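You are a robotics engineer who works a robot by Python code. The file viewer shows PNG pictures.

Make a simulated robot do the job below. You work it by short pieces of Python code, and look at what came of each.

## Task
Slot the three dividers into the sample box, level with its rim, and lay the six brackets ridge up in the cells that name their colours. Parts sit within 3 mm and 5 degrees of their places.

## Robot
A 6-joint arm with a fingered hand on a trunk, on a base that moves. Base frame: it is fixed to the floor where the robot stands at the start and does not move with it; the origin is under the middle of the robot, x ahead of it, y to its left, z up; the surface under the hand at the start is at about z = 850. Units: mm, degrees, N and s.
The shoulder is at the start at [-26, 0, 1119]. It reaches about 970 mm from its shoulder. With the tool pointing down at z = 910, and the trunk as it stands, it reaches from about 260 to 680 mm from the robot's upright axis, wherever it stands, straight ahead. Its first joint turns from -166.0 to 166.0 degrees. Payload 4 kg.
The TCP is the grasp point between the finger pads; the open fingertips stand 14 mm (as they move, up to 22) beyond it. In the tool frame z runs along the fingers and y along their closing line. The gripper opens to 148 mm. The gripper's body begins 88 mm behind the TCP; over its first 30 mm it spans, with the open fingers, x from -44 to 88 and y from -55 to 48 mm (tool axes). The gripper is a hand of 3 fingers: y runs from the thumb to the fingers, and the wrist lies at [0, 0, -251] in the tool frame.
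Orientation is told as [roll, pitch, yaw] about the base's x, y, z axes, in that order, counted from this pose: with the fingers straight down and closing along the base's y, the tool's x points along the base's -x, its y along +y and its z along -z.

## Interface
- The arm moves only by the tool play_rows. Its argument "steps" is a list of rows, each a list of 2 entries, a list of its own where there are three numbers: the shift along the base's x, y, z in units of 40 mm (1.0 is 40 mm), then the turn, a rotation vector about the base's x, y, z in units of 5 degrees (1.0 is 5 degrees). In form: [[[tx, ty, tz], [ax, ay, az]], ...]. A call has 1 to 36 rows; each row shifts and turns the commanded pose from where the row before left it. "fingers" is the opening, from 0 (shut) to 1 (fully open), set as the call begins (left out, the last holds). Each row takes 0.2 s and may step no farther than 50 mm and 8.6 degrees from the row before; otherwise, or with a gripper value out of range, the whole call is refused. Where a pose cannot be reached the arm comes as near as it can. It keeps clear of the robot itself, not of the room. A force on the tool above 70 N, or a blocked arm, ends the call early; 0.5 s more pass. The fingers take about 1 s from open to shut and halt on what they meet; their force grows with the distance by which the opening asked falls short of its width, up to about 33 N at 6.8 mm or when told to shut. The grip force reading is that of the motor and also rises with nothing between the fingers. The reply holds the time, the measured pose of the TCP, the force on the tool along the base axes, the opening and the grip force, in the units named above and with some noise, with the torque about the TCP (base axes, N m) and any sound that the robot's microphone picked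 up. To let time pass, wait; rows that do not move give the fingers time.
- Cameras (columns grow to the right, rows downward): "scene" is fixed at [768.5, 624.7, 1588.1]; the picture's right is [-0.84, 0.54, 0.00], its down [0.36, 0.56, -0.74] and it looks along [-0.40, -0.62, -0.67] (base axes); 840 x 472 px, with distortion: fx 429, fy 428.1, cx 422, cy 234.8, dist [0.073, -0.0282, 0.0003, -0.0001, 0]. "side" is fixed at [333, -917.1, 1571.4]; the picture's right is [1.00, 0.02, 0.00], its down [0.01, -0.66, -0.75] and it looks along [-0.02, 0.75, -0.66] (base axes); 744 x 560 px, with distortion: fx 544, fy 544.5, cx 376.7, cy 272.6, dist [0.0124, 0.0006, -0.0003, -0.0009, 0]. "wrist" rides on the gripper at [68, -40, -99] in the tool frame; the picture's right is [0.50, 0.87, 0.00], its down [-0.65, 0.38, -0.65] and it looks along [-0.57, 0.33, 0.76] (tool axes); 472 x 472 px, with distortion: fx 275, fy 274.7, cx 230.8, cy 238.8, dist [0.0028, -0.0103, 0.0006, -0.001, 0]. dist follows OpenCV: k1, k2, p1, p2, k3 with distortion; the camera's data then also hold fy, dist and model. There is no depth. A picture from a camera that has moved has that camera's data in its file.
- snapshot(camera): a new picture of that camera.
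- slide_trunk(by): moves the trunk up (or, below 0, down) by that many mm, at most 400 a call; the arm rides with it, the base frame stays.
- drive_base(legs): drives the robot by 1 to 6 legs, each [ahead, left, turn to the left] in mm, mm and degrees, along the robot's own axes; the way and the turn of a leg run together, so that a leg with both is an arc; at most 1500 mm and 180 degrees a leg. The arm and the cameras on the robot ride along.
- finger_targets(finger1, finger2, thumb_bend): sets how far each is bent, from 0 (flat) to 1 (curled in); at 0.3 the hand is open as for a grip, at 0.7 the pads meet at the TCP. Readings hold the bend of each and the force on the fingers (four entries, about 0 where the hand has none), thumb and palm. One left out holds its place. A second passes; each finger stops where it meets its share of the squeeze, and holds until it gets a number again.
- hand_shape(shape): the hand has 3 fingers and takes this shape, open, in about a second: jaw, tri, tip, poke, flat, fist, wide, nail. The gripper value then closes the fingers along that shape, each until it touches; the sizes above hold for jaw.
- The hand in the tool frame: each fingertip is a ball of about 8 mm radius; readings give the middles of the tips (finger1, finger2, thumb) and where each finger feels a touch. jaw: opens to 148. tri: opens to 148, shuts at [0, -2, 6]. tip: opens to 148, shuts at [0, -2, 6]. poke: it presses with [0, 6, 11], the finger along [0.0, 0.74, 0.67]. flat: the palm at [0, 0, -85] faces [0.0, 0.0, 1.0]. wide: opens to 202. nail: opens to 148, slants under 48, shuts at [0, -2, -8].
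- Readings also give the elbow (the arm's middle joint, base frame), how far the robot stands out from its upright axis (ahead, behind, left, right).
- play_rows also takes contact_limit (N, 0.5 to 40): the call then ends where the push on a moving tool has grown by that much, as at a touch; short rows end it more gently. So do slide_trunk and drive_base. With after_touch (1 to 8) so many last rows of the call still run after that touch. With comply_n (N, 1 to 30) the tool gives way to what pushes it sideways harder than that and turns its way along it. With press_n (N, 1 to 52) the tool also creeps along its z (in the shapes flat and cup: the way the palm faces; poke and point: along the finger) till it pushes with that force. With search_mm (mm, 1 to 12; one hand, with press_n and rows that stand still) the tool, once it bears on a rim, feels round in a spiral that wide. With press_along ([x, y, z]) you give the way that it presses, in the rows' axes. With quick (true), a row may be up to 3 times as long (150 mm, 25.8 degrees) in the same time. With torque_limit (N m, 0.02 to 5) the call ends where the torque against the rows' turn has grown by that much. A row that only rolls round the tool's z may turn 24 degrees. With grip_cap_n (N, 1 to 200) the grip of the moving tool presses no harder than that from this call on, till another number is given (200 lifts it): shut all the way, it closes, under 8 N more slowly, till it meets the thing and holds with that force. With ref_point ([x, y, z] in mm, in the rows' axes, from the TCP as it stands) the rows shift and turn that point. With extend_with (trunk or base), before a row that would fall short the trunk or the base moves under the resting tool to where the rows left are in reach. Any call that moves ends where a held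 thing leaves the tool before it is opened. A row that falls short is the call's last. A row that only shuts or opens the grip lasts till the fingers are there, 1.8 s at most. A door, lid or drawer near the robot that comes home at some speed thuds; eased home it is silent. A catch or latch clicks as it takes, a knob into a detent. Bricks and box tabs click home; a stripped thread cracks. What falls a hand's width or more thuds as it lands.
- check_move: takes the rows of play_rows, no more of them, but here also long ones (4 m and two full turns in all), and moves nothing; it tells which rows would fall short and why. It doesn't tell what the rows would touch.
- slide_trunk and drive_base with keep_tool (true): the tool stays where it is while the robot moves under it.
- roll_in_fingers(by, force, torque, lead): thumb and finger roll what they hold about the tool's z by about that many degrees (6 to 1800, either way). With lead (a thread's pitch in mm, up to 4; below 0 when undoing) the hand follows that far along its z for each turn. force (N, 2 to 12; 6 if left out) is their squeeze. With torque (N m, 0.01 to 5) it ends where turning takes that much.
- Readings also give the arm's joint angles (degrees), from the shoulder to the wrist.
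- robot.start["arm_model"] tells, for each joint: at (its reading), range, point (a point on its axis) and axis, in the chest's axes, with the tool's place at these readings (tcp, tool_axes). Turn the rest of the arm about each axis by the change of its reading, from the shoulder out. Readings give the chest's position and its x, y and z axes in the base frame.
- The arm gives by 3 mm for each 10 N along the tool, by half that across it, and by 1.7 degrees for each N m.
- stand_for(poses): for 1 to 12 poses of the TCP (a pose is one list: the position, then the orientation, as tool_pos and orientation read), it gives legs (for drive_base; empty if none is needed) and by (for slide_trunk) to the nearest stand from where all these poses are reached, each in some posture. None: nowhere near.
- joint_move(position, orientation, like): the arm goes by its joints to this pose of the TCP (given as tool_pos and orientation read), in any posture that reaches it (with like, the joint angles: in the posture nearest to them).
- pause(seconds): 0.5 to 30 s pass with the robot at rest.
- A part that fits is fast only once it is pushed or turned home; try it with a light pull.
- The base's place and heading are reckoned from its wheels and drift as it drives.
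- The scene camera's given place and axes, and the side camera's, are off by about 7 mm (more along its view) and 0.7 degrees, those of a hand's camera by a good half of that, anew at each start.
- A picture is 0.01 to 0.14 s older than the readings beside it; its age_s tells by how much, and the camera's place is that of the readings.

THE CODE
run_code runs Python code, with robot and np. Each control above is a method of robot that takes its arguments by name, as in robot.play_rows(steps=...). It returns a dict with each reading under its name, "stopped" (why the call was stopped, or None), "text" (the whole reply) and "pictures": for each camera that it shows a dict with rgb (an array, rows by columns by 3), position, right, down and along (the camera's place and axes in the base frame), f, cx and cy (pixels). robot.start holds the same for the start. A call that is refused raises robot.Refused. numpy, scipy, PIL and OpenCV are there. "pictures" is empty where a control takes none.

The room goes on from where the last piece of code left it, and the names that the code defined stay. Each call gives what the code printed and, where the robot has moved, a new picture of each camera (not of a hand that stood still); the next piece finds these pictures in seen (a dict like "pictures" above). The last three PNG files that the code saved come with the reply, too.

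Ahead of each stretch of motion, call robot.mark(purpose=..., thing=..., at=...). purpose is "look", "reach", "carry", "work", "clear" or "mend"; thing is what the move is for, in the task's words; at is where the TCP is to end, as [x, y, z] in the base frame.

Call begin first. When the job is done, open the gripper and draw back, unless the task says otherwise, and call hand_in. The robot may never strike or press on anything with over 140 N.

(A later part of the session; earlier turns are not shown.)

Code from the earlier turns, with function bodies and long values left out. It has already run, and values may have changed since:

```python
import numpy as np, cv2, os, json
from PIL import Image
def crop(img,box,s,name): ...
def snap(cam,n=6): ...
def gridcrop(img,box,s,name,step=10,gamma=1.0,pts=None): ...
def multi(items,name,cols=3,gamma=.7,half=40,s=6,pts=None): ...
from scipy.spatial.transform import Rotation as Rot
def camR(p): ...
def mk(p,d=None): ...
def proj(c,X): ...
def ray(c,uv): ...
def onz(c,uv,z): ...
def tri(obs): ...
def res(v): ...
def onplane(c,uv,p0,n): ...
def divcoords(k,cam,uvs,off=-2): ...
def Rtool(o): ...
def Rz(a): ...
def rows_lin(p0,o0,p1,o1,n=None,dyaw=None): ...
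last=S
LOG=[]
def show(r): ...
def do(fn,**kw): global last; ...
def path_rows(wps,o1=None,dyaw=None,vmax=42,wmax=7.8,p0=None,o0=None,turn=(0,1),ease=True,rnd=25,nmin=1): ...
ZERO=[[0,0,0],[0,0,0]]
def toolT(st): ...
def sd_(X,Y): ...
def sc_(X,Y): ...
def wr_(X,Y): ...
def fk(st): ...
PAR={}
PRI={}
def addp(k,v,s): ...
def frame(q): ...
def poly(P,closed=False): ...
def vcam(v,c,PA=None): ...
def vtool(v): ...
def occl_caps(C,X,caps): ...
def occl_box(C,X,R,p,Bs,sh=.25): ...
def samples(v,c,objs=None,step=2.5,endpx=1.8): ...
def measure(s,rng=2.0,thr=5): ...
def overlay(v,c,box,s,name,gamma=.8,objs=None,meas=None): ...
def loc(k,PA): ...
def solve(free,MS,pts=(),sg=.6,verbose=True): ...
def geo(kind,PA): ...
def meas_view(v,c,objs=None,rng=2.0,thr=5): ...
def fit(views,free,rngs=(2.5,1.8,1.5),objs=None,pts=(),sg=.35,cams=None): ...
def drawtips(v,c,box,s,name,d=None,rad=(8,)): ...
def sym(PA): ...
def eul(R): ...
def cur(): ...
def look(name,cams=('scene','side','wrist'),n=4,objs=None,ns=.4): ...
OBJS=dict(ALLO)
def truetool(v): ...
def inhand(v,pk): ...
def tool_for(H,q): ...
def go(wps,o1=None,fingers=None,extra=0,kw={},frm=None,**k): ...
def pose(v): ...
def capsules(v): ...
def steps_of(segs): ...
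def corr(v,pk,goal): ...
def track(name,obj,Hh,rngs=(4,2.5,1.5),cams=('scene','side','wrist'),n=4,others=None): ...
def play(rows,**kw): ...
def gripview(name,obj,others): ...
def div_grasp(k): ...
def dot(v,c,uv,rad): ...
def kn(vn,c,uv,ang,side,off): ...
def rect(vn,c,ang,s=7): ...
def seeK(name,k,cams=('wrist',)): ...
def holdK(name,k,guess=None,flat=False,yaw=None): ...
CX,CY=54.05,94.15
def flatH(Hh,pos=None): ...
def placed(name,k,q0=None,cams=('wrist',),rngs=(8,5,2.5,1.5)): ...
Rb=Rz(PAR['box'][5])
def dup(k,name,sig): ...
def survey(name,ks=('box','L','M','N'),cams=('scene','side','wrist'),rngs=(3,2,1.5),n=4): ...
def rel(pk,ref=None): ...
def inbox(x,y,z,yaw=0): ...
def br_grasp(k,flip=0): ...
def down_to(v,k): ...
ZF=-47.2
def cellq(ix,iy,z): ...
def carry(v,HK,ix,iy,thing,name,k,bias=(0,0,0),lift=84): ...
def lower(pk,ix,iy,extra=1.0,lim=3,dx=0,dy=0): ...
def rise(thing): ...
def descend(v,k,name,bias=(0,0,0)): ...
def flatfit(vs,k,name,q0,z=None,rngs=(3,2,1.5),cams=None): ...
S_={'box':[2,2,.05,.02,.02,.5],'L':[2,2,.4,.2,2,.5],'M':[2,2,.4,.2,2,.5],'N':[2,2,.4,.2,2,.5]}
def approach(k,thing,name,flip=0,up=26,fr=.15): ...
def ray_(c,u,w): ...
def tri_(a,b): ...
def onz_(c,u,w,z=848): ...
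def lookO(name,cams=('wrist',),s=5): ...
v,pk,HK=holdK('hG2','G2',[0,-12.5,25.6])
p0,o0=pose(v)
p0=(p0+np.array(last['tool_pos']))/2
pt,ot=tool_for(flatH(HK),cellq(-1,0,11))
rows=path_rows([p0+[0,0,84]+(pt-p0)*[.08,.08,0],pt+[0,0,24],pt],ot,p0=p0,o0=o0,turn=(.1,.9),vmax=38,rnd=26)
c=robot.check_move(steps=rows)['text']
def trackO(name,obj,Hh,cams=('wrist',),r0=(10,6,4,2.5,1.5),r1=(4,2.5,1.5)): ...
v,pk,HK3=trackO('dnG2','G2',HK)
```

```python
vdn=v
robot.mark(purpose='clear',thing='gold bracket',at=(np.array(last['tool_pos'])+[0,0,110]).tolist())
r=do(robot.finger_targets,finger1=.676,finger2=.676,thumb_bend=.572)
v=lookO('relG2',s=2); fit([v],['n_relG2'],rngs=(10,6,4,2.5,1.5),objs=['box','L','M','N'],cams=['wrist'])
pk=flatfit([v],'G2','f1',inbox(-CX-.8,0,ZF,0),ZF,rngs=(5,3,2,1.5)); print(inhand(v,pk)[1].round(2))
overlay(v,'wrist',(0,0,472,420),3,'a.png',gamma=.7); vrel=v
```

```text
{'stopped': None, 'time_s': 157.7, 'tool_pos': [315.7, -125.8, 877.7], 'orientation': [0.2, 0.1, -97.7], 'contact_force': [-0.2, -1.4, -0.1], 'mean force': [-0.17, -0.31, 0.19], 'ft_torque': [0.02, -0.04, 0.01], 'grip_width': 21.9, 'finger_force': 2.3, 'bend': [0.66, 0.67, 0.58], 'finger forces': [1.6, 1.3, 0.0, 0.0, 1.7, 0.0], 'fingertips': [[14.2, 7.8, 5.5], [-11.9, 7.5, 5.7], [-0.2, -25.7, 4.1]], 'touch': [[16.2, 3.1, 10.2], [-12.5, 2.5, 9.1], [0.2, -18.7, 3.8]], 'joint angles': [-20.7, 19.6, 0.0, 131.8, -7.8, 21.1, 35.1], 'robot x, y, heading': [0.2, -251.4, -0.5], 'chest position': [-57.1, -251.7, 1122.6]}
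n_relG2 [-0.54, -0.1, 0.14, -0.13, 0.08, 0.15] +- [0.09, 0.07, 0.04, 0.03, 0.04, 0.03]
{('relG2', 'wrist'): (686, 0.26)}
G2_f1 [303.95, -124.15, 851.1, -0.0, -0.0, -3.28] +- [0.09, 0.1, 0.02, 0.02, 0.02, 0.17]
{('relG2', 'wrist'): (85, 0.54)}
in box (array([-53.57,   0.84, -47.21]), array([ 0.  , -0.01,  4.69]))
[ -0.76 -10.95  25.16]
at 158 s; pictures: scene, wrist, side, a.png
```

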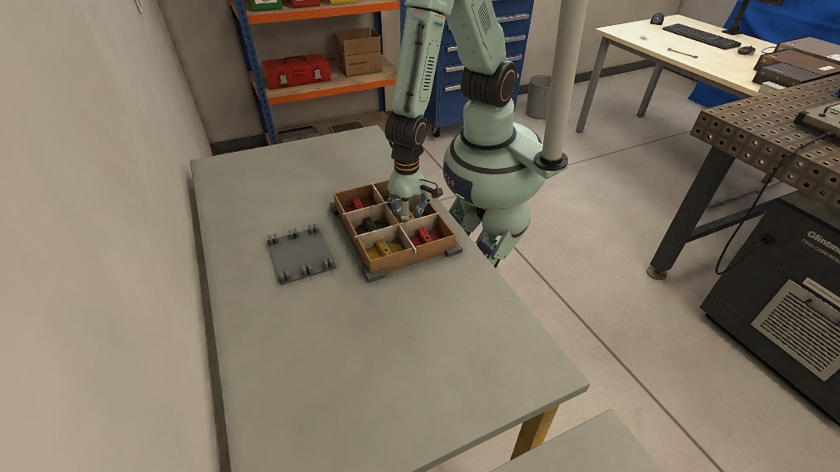

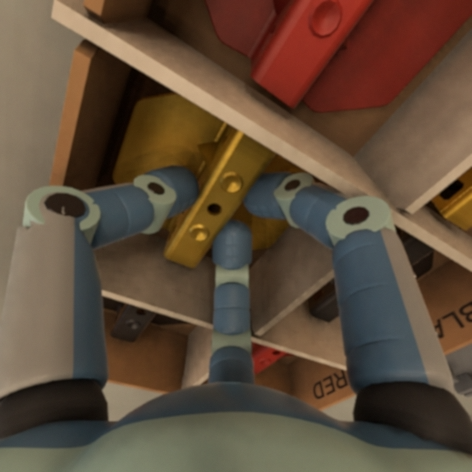

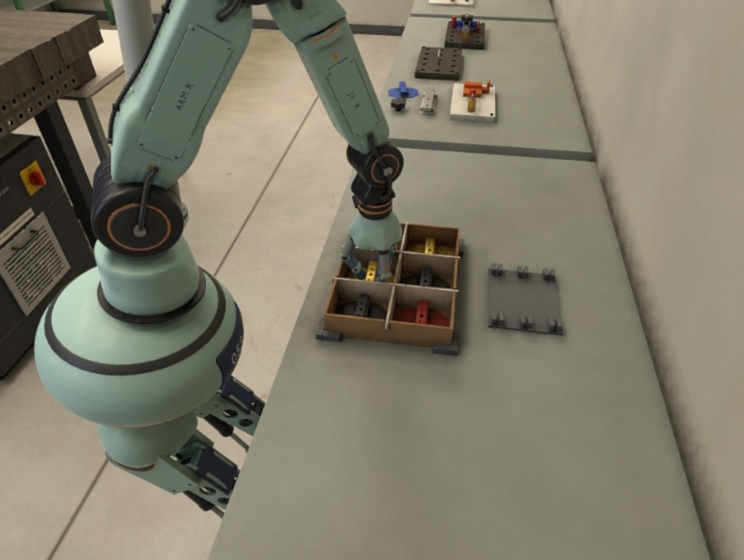

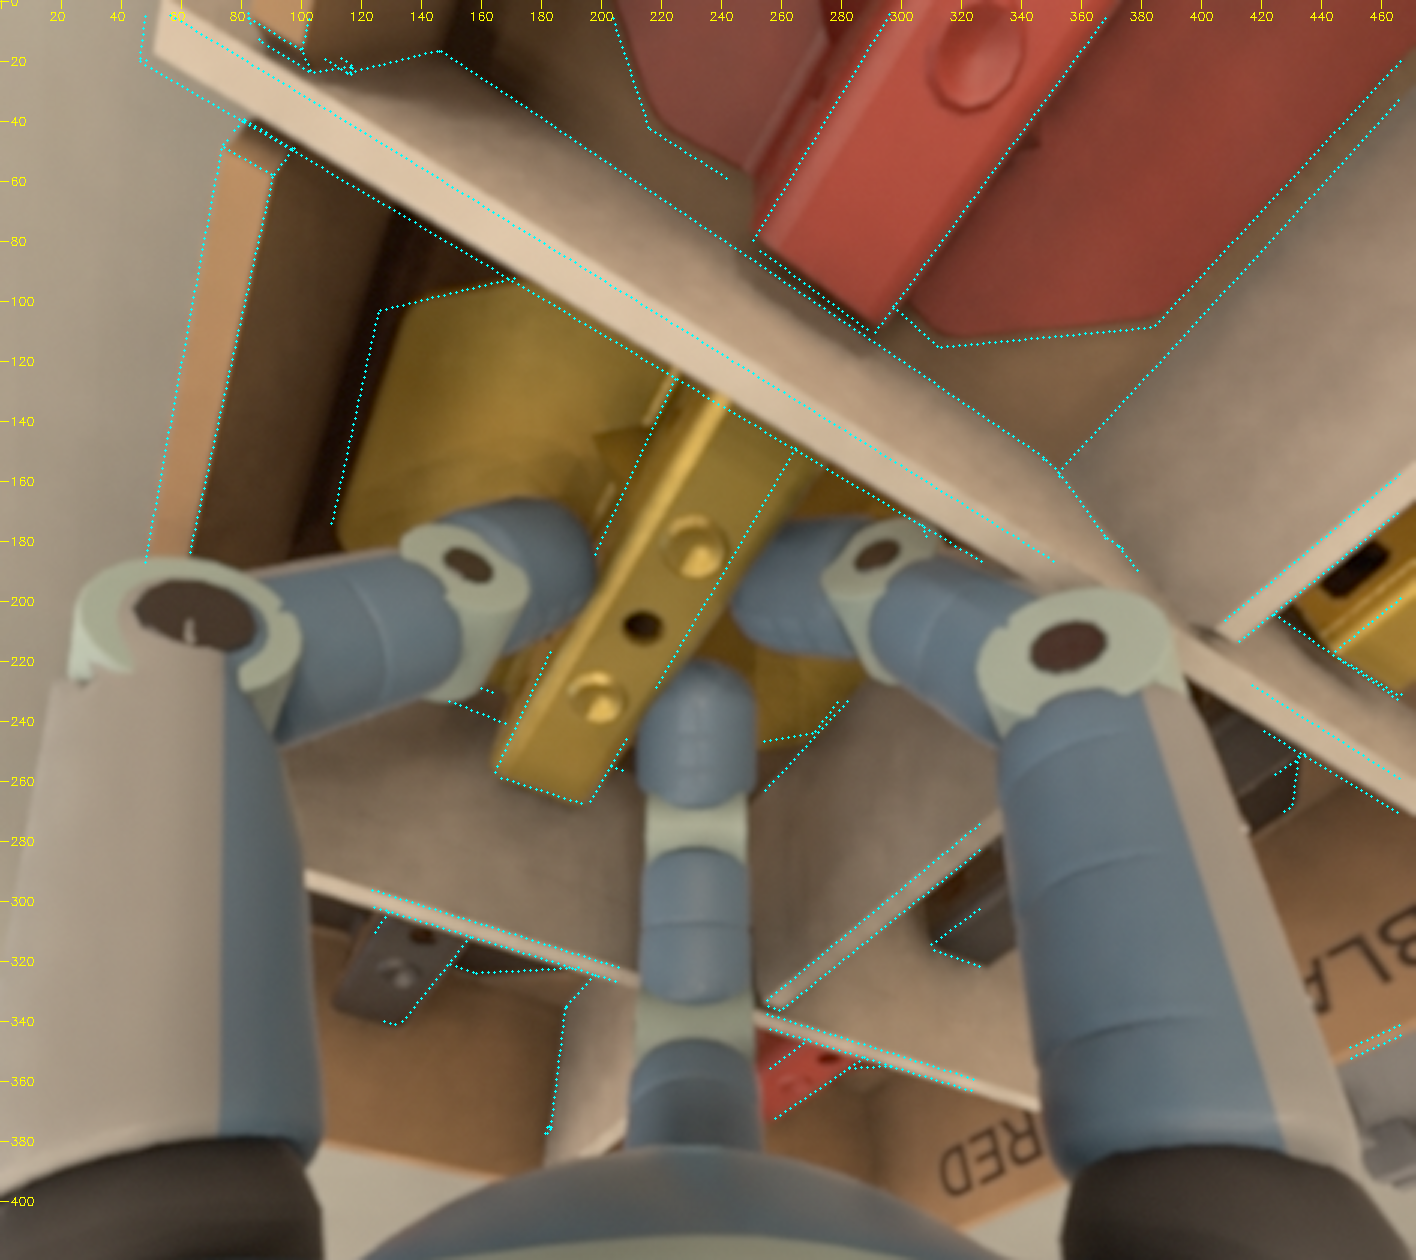

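```python
v=lookO('relG2b',('scene','side','wrist'),s=2)
fit([v],['n_relG2b'],rngs=(10,6,4,2.5,1.5),objs=['box','R1','K1','L'],cams=['wrist'])
pN=dup('N','s7',S_['N']); v['objs']['N']=pN
fit([v],[pN],rngs=(8,5,3,1.5),objs=['N']); print('N',rel(pN))
pk='G2_f2'; addp(pk,inbox(-50.8,0,ZF,0),[5,5,1.5,2,2,4]); OBJS['G2']=pk; v['objs']['G2']=pk
fit([v],[pk],rngs=(6,4,2.5,1.5),objs=['G2']); print('G2',rel(pk),inhand(v,pk)[1].round(2))
overlay(v,'wrist',(0,0,472,420),3,'a.png',gamma=.7); overlay(v,'side',(320,220,420,320),12,'b.png',gamma=.7); overlay(v,'scene',(370,170,470,270),12,'c.png',gamma=.7)
for l in LOG[-40:]:
    if 'bend' in l and l.get('bend')[0]<.69 and l['bend'][0]>.6: print(l['time_s'],l['bend'],l['fingertips'])
```

```text
n_relG2b [-0.61, -0.15, 0.17, -0.08, 0.08, 0.12] +- [0.11, 0.08, 0.05, 0.04, 0.05, 0.04]
{('relG2b', 'wrist'): (597, 0.32)}
N_s7 [362.84, -84.86, 897.96, -0.06, -0.13, 82.1] +- [0.16, 0.06, 0.19, 0.15, 0.09, 0.05]
{('relG2b', 'scene'): (70, 0.23), ('relG2b', 'side'): (69, 0.43), ('relG2b', 'wrist'): (450, 0.09)}
N (array([-0.7 , 47.91, -0.34]), array([-7.000e-02, -1.300e-01,  9.007e+01]))
G2_f2 [306.13, -124.08, 851.8, 0.63, 0.28, -7.65] +- [0.05, 0.1, 0.16, 0.33, 0.2, 0.12]
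{('relG2b', 'scene'): (6, 0.06), ('relG2b', 'side'): (17, 0.17), ('relG2b', 'wrist'): (157, 0.22)}
G2 (array([-51.42,   1.21, -46.51]), array([0.63, 0.27, 0.31])) [-0.3  -8.79 24.45]
88.9 [0.67, 0.67, 0.56] [[12.2, 7.2, 6.2], [-11.3, 5.7, 6.0], [-0.4, -32.9, 6.5]]
90.0 [0.67, 0.67, 0.56] [[12.2, 7.2, 6.2], [-11.3, 5.7, 6.0], [-0.4, -32.3, 5.6]]
106.3 [0.67, 0.67, 0.57] [[12.4, 6.8, 5.9], [-11.7, 6.9, 6.1], [-0.8, -31.9, 6.0]]
107.2 [0.67, 0.67, 0.57] [[12.4, 6.8, 5.9], [-11.7, 6.9, 6.1], [-0.8, -31.9, 6.0]]
113.0 [0.66, 0.7, 0.58] [[12.9, 8.2, 6.6], [-6.2, 4.1, 6.1], [-0.5, -29.7, 5.1]]
123.0 [0.67, 0.67, 0.58] [[10.4, 7.5, 5.2], [-11.0, 7.2, 5.5], [0.3, -31.0, 6.3]]
124.1 [0.67, 0.67, 0.57] [[11.6, 6.4, 6.4], [-12.3, 7.4, 5.6], [0.4, -32.2, 6.4]]
138.0 [0.67, 0.67, 0.57] [[11.8, 6.9, 5.9], [-11.6, 6.2, 5.8], [-0.3, -30.5, 5.4]]
139.3 [0.67, 0.67, 0.57] [[11.8, 6.9, 5.9], [-11.5, 7.6, 5.8], [-0.3, -30.5, 5.4]]
142.1 [0.67, 0.67, 0.57] [[11.8, 6.9, 5.9], [-11.5, 7.6, 5.8], [-0.3, -30.5, 5.4]]
157.7 [0.66, 0.67, 0.58] [[14.2, 7.8, 5.5], [-11.9, 7.5, 5.7], [-0.2, -25.7, 4.1]]
at 158 s; pictures: a.png, b.png, c.png
```

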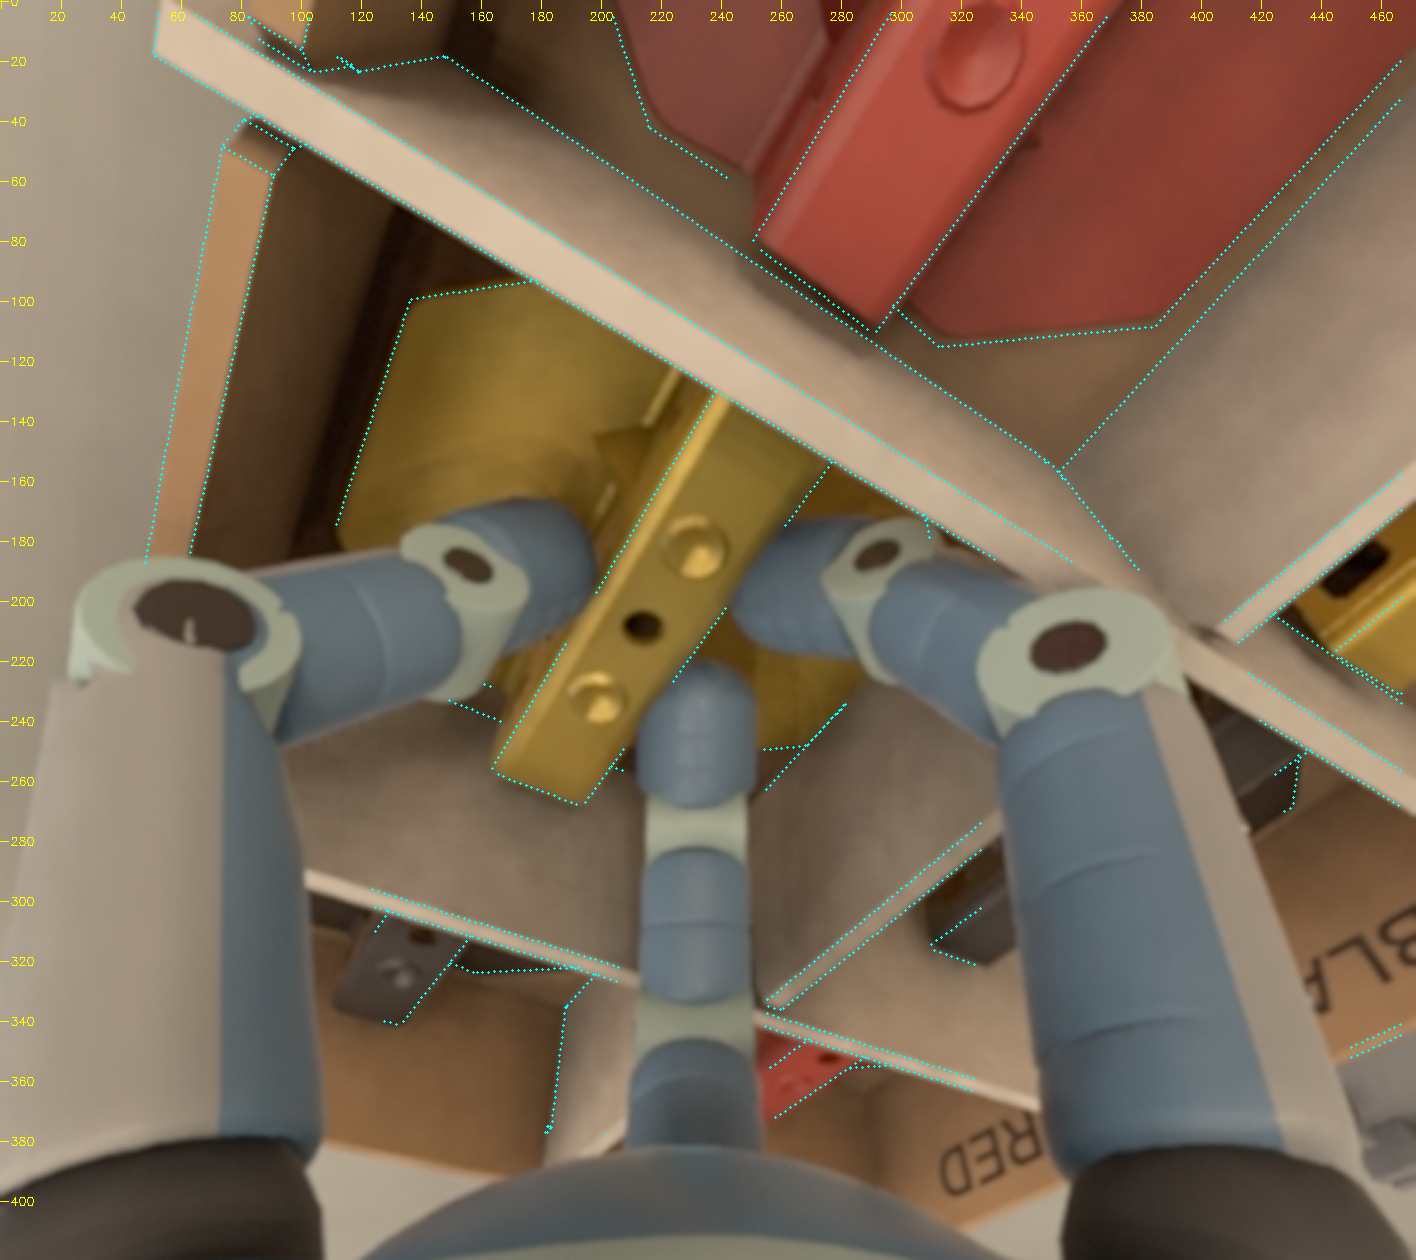

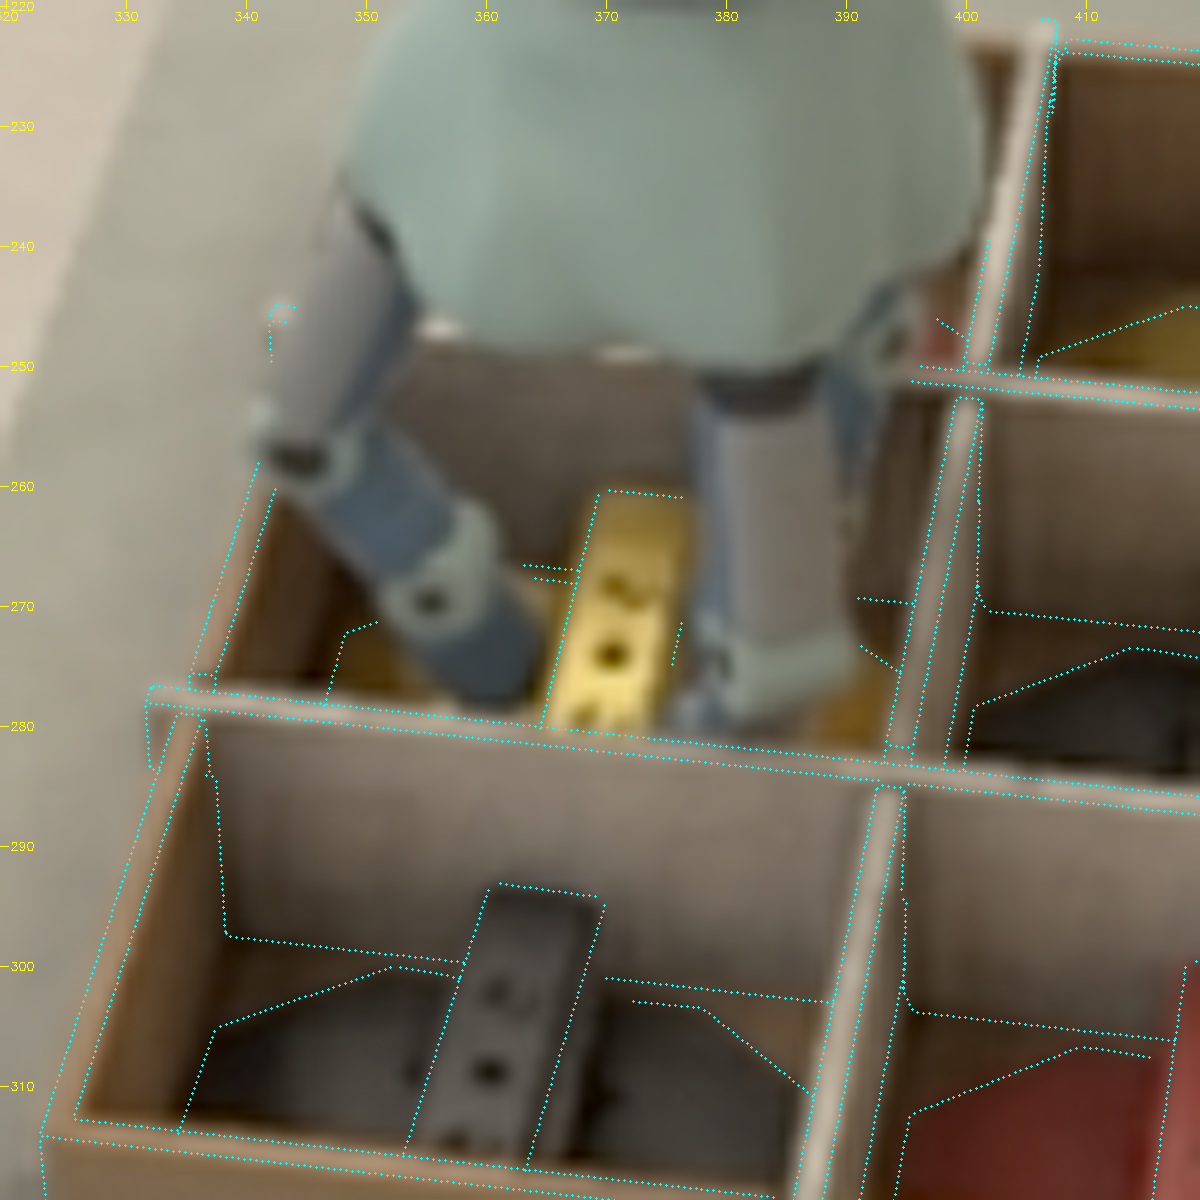

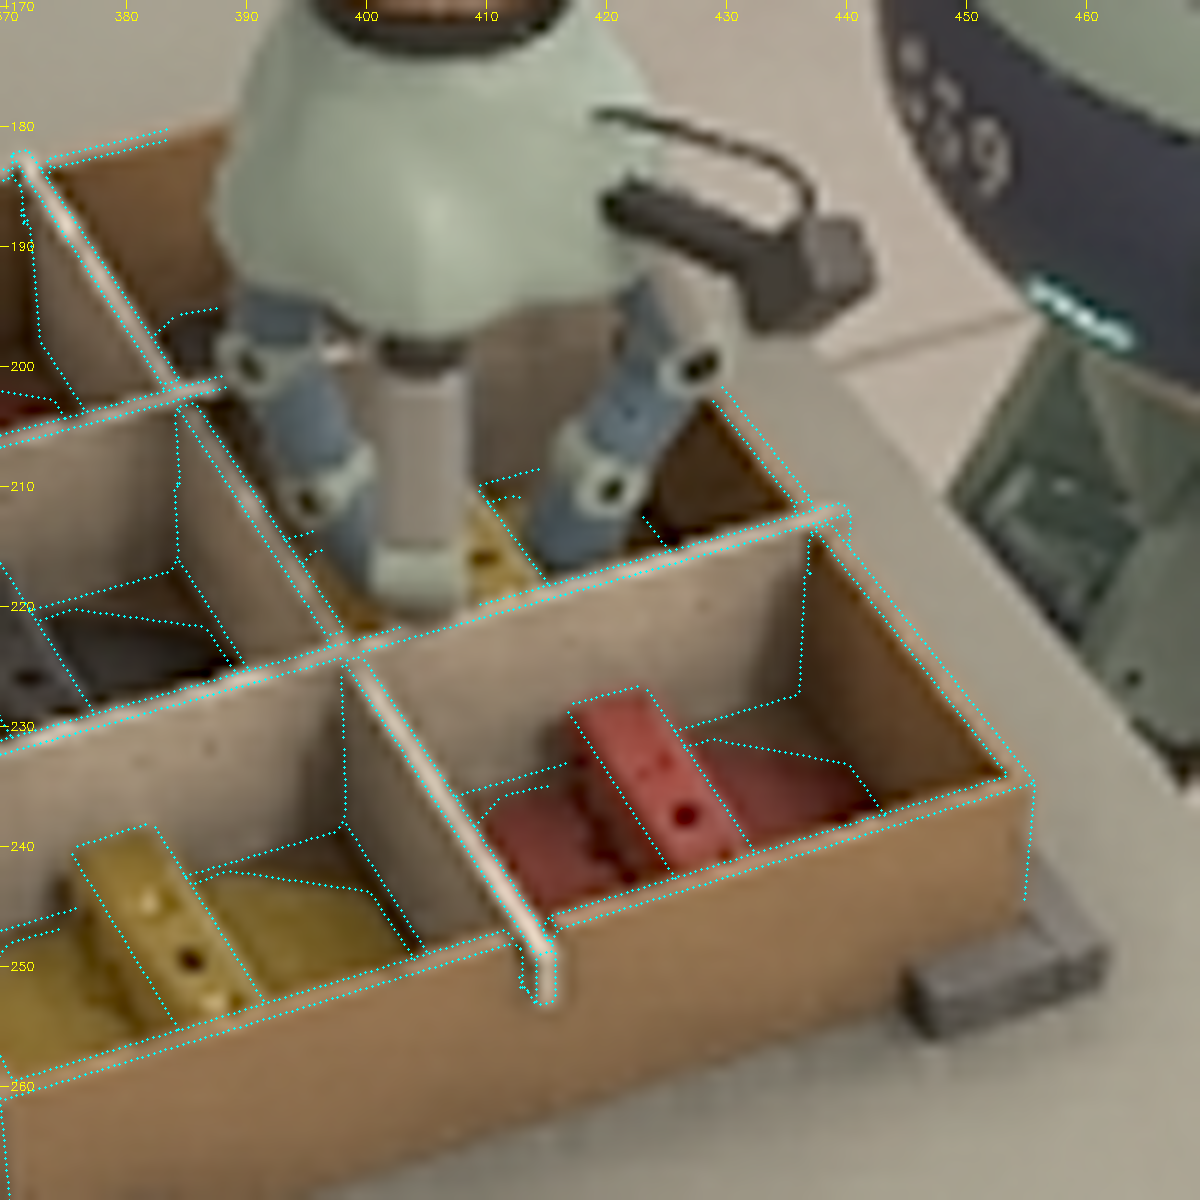

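```python
d=Rb@np.array([-2.1,-1.0,0.])
robot.mark(purpose='mend',thing='gold bracket',at=(np.array(last['tool_pos'])+d).tolist())
H4=inhand(v,pk)
r=play(steps_of([(d,[0,0,0],1)])+[ZERO])
v,pk,H5=trackO('slG2','G2',H4); overlay(v,'wrist',(0,0,472,420),3,'a.png',gamma=.7);
```

```text
{'stopped': None, 'time_s': 158.1, 'tool_pos': [315.4, -125.7, 875.7], 'orientation': [0.2, 0.1, -97.7], 'contact_force': [1.1, 1.0, 1.7], 'ft_torque': [0.01, -0.03, 0.02], 'grip_width': 22.1, 'finger_force': 2.8, 'bend': [0.65, 0.67, 0.58], 'finger forces': [1.6, 2.3, 0.0, 0.0, 1.6, 0.1], 'fingertips': [[14.2, 7.6, 5.7], [-10.4, 8.4, 6.1], [-0.2, -25.7, 4.1]], 'touch': [[17.0, 3.3, 11.7], [-12.5, 3.4, 10.9], [-0.9, -18.5, 3.8]], 'joint angles': [-20.7, 19.5, 0.0, 132.2, -7.9, 20.8, 35.2], "joints allow a turn about the tool's z of": [140.0, -210.0], 'robot x, y, heading': [0.2, -251.4, -0.5], 'chest position': [-57.1, -251.6, 1122.7]}
now [ 314.29 -125.85  875.94] [  0.22   0.18 -97.73] rows 2
n_slG2 [-0.27, 0.08, -0.45, -0.07, 0.13, 0.13] +- [0.09, 0.07, 0.03, 0.03, 0.04, 0.03]
{('slG2', 'wrist'): (983, 0.15)}
by first in-hand pose (array([-52.56,   0.33, -46.52]), array([0.71, 0.18, 0.32]))
G2_slG2 [304.75, -124.33, 851.41, 0.26, 0.67, -7.33] +- [0.05, 0.13, 0.25, 0.49, 0.22, 0.14]
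{('slG2', 'wrist'): (159, 0.21)}
rel (array([-52.75,   0.77, -46.9 ]), array([0.26, 0.66, 0.64]))
in hand [ 0.14 -8.98 24.83] [ 0.48 -0.45 -0.32]
at 158 s; pictures: scene, wrist, side, a.png
```

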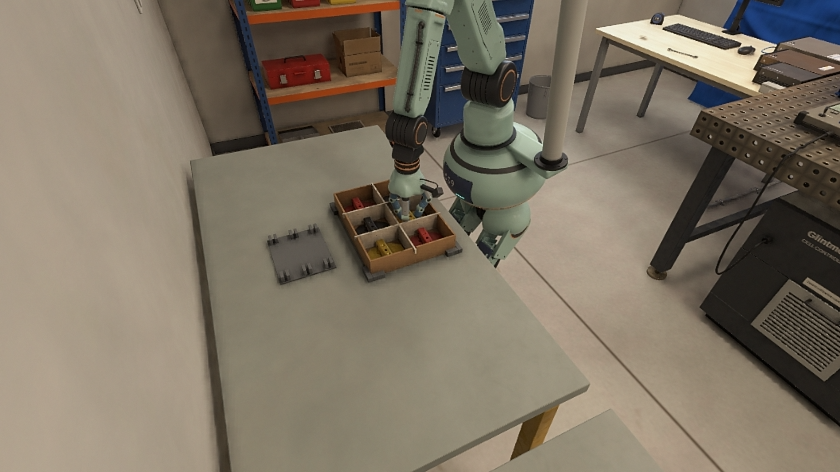

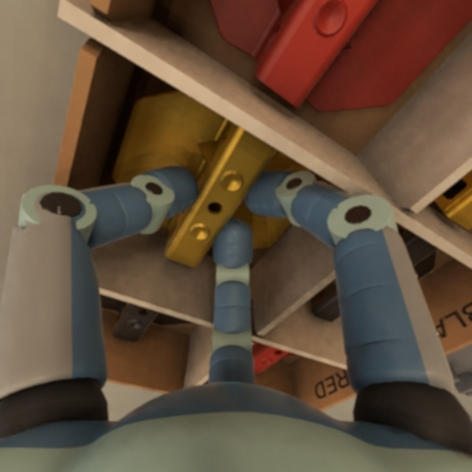

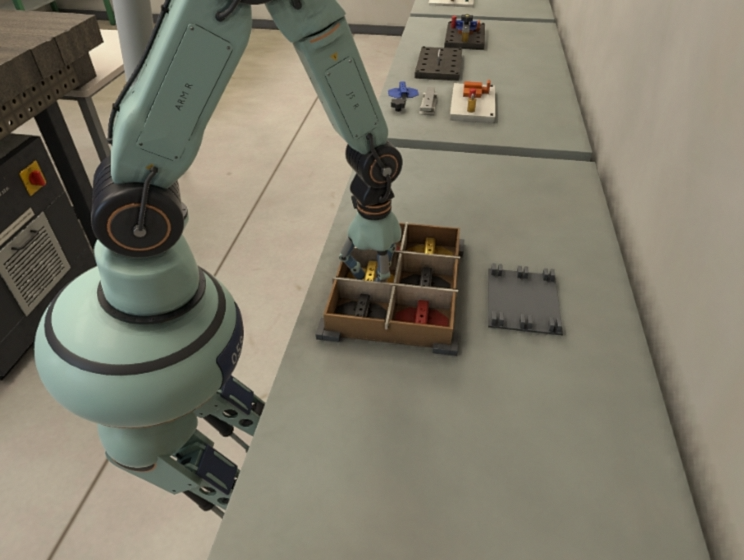

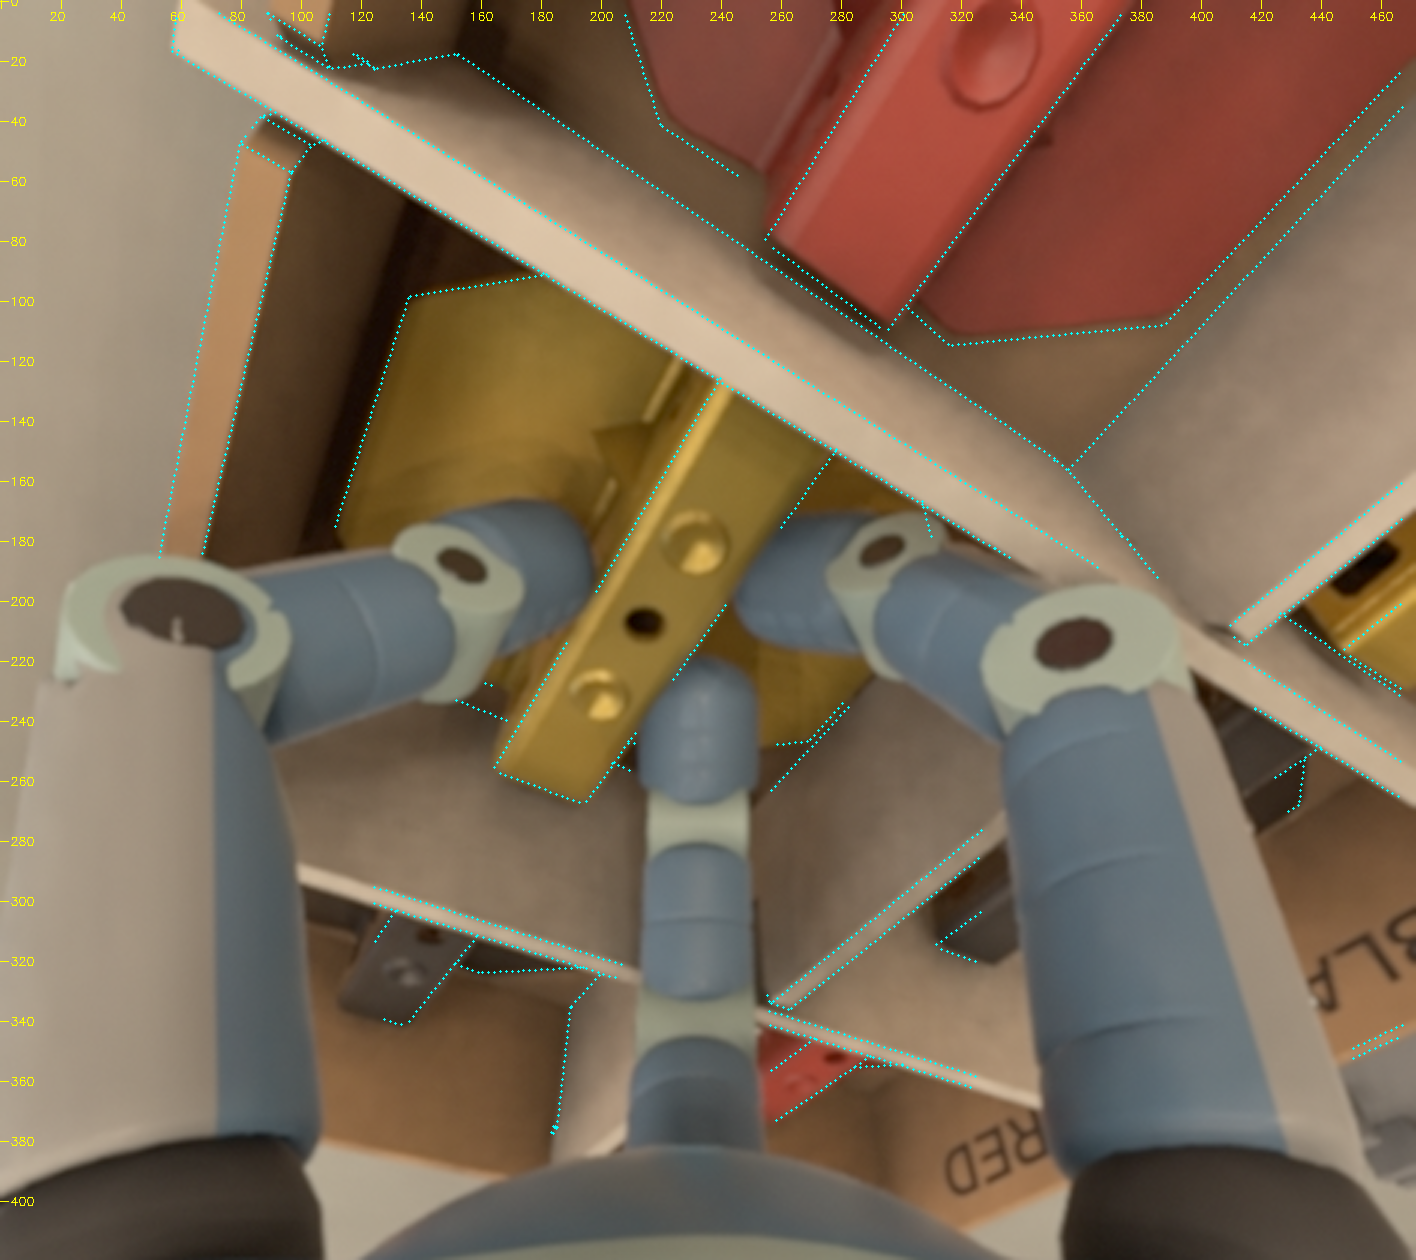

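```python
robot.mark(purpose='clear',thing='gold bracket',at=(np.array(last['tool_pos'])+[0,0,110]).tolist())
r=do(robot.finger_targets,thumb_bend=.562)
v=lookO('relG2c',s=2); fit([v],['n_relG2c'],rngs=(10,6,4,2.5,1.5),objs=['box','L','M','N'],cams=['wrist'])
pk=flatfit([v],'G2','f3',inbox(-53.5,.6,ZF,0),ZF,rngs=(7,5,3,2,1.5)); print(inhand(v,pk)[1].round(2))
overlay(v,'wrist',(0,0,472,420),3,'a.png',gamma=.7); vrel=v
```

```text
{'stopped': None, 'time_s': 159.4, 'tool_pos': [314.1, -126.1, 875.4], 'orientation': [0.1, 0.1, -97.7], 'contact_force': [-1.6, 0.2, 0.1], 'mean force': [0.16, 0.38, 0.48], 'ft_torque': [0.0, -0.01, -0.01], 'grip_width': 20.6, 'finger_force': 1.9, 'bend': [0.67, 0.66, 0.58], 'finger forces': [0.8, 0.4, 0.0, 0.1, 1.7, 0.0], 'fingertips': [[10.7, 8.3, 6.6], [-12.0, 8.1, 6.1], [-0.2, -25.7, 4.1]], 'touch': [[11.3, 1.3, 6.3], [-12.2, 0.5, 6.3], [-0.5, -20.1, 4.2]], 'joint angles': [-20.6, 19.6, 0.0, 132.2, -7.9, 20.8, 35.1], 'robot x, y, heading': [0.2, -251.4, -0.5], 'chest position': [-57.2, -251.7, 1122.6]}
n_relG2c [-0.66, 0.03, -0.26, -0.09, 0.14, 0.15] +- [0.09, 0.07, 0.03, 0.03, 0.04, 0.03]
{('relG2c', 'wrist'): (1003, 0.15)}
G2_f3 [303.75, -126.13, 851.1, 0.0, 0.0, -8.77] +- [0.05, 0.08, 0.02, 0.02, 0.02, 0.12]
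{('relG2c', 'wrist'): (171, 0.34)}
in box (array([-53.49,  -1.15, -47.21]), array([ 0.  , -0.01, -0.8 ]))
[-1.24 -9.01 24.41]
at 159 s; pictures: scene, wrist, side, a.png
```

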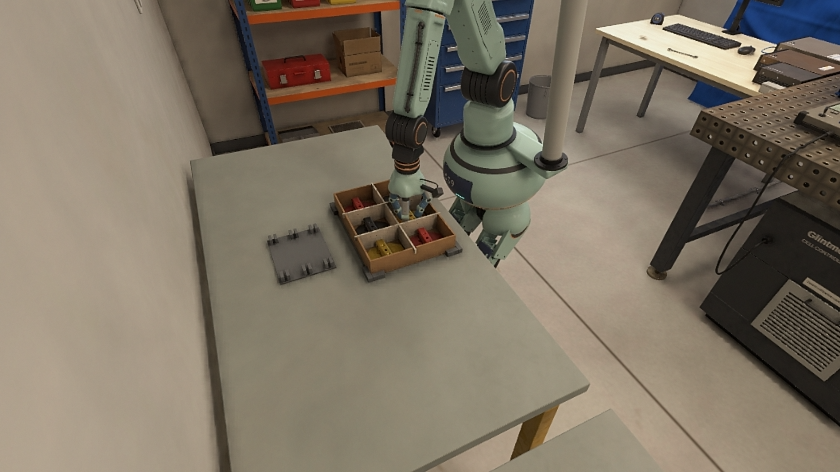

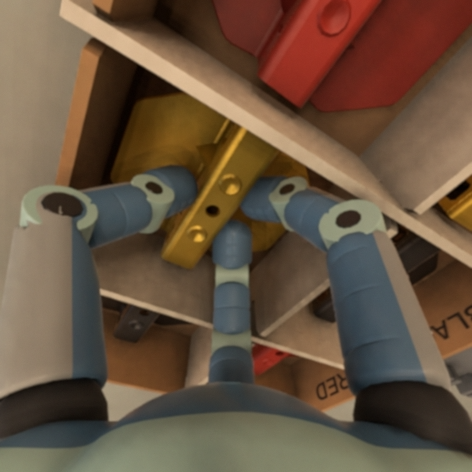

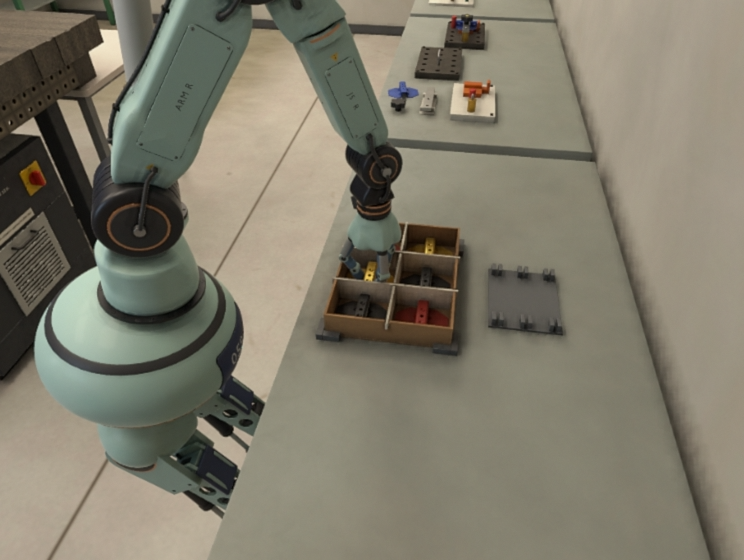

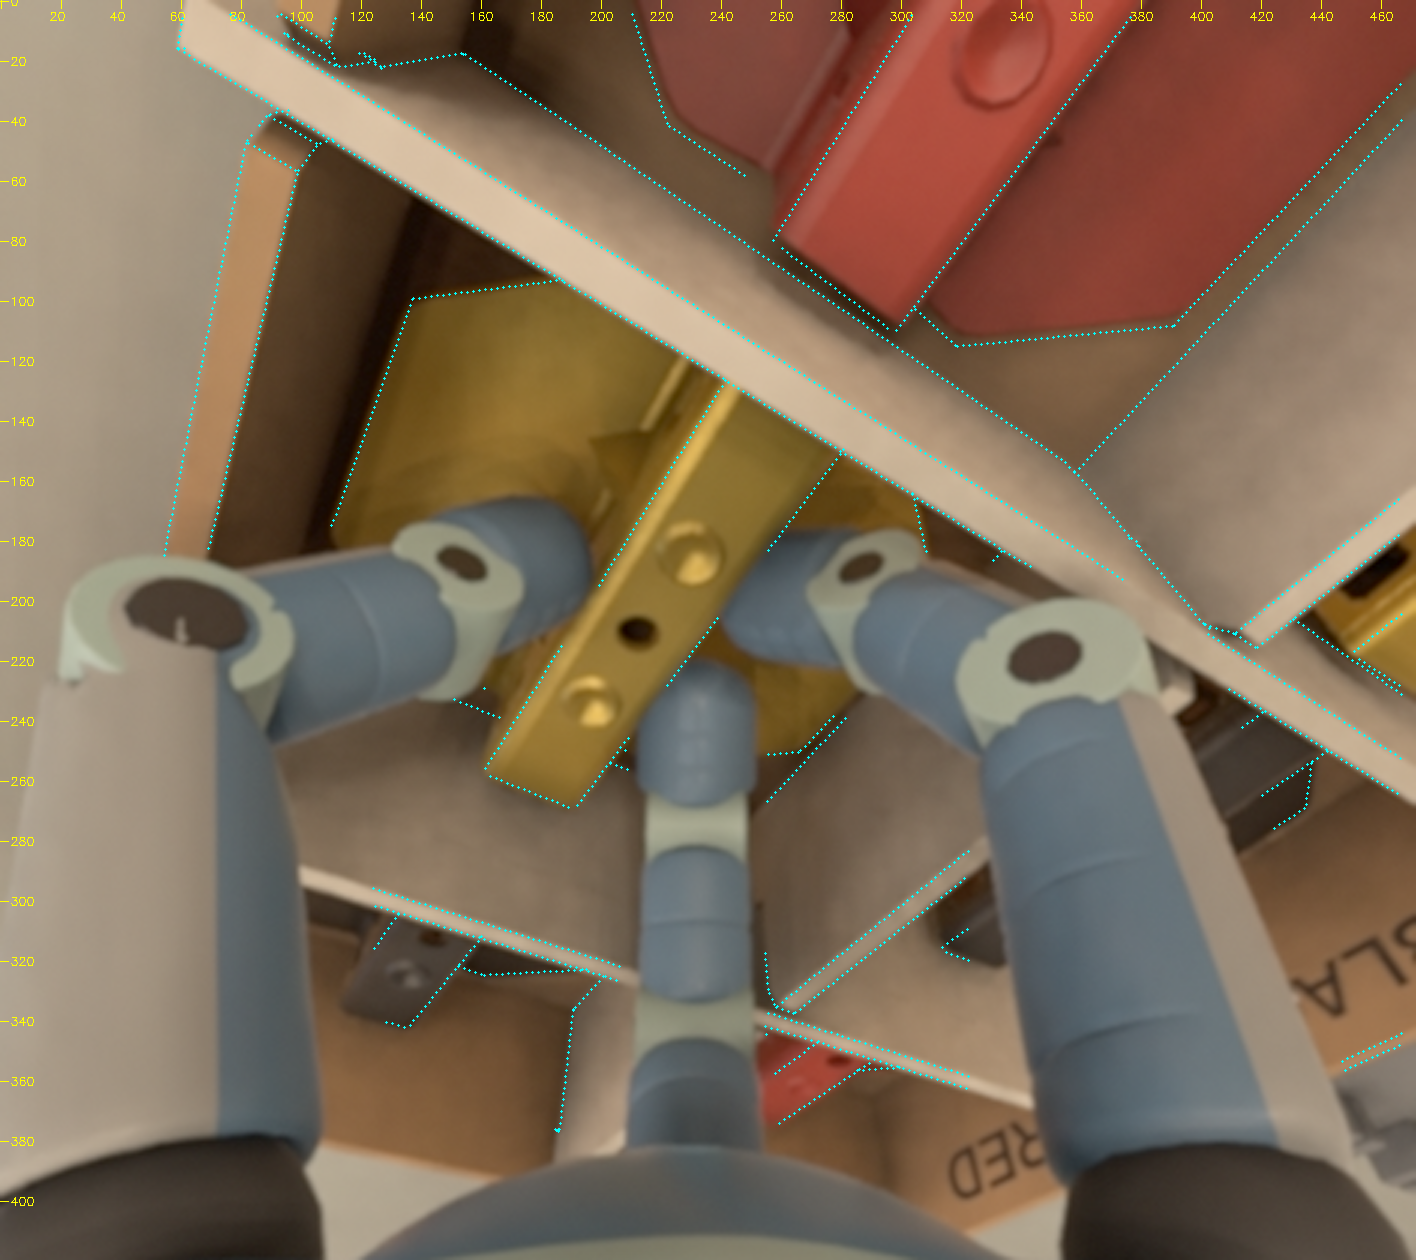

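```python
print(last['text'])
vs=look('thumb',('side','scene'),n=8)
R_,p_=truetool(v)
import inspect
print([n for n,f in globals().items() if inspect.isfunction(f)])
def pj(vw,c,X):
    return proj(vcam(vw,c),np.atleast_2d(X))
try:
    for c,box,fn in (('side',(330,235,375,285),'a.png'),('scene',(402,185,447,230),'b.png')):
        s=24; im=gridcrop(vs['pics'][c]['rgb'],box,s,fn,gamma=.7,step=5)
        for yy in range(-70,-19,5):
            for zz in range(-50,15,5):
                q=np.array(pj(vs,c,p_+R_@np.array([0,yy,zz]))).reshape(-1)[:2]
                col=(255,0,0) if (yy%10==0 and zz%10==0) else (0,255,255)
                cv2.circle(im,(int((q[0]-box[0]+.5)*s),int((q[1]-box[1]+.5)*s)),3,col,-1)
                if yy==-70 and zz%10==0 or zz==10 and yy%10==0: cv2.putText(im,f'{yy},{zz}',(int((q[0]-box[0]+.5)*s)-40,int((q[1]-box[1]+.5)*s)-6),0,.5,(255,255,0),1)
        Image.fromarray(im).save(fn)
except Exception as e: print('ERR',e)
qb=PAR[OBJS['box']]; X=qb[:3]+Rz(qb[5])@np.array([-106.6,0,0]); print('wall inner top in tool',R_.T@(X-p_))
```

```text
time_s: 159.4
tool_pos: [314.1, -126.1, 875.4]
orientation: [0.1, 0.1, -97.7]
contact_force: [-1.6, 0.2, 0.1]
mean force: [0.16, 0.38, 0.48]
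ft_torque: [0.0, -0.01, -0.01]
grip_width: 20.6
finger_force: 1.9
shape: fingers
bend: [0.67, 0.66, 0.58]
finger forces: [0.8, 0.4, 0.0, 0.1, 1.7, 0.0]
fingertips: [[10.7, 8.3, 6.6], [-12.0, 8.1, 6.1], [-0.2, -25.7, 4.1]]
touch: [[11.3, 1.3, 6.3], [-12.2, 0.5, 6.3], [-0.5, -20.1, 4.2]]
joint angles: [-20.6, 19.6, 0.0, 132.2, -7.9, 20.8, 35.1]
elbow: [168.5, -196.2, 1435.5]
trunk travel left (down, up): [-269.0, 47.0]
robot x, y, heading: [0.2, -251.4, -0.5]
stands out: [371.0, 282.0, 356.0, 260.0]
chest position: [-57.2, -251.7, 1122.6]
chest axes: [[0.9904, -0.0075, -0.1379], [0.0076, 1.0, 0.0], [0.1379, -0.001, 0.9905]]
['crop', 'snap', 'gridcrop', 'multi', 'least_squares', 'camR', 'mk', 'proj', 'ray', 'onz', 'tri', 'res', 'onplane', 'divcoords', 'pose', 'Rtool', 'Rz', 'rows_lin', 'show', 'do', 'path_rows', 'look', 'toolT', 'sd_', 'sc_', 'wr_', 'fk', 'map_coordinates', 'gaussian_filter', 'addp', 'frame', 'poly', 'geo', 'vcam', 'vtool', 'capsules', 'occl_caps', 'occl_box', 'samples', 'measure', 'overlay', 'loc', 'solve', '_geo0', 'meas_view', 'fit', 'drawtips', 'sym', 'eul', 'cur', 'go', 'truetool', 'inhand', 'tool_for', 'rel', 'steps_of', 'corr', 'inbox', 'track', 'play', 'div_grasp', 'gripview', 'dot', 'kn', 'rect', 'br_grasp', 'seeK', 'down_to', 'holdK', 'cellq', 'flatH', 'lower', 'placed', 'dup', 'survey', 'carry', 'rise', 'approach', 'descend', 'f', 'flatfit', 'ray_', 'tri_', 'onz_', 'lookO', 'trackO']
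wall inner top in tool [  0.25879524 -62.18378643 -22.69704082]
at 159 s; pictures: a.png, b.png
```

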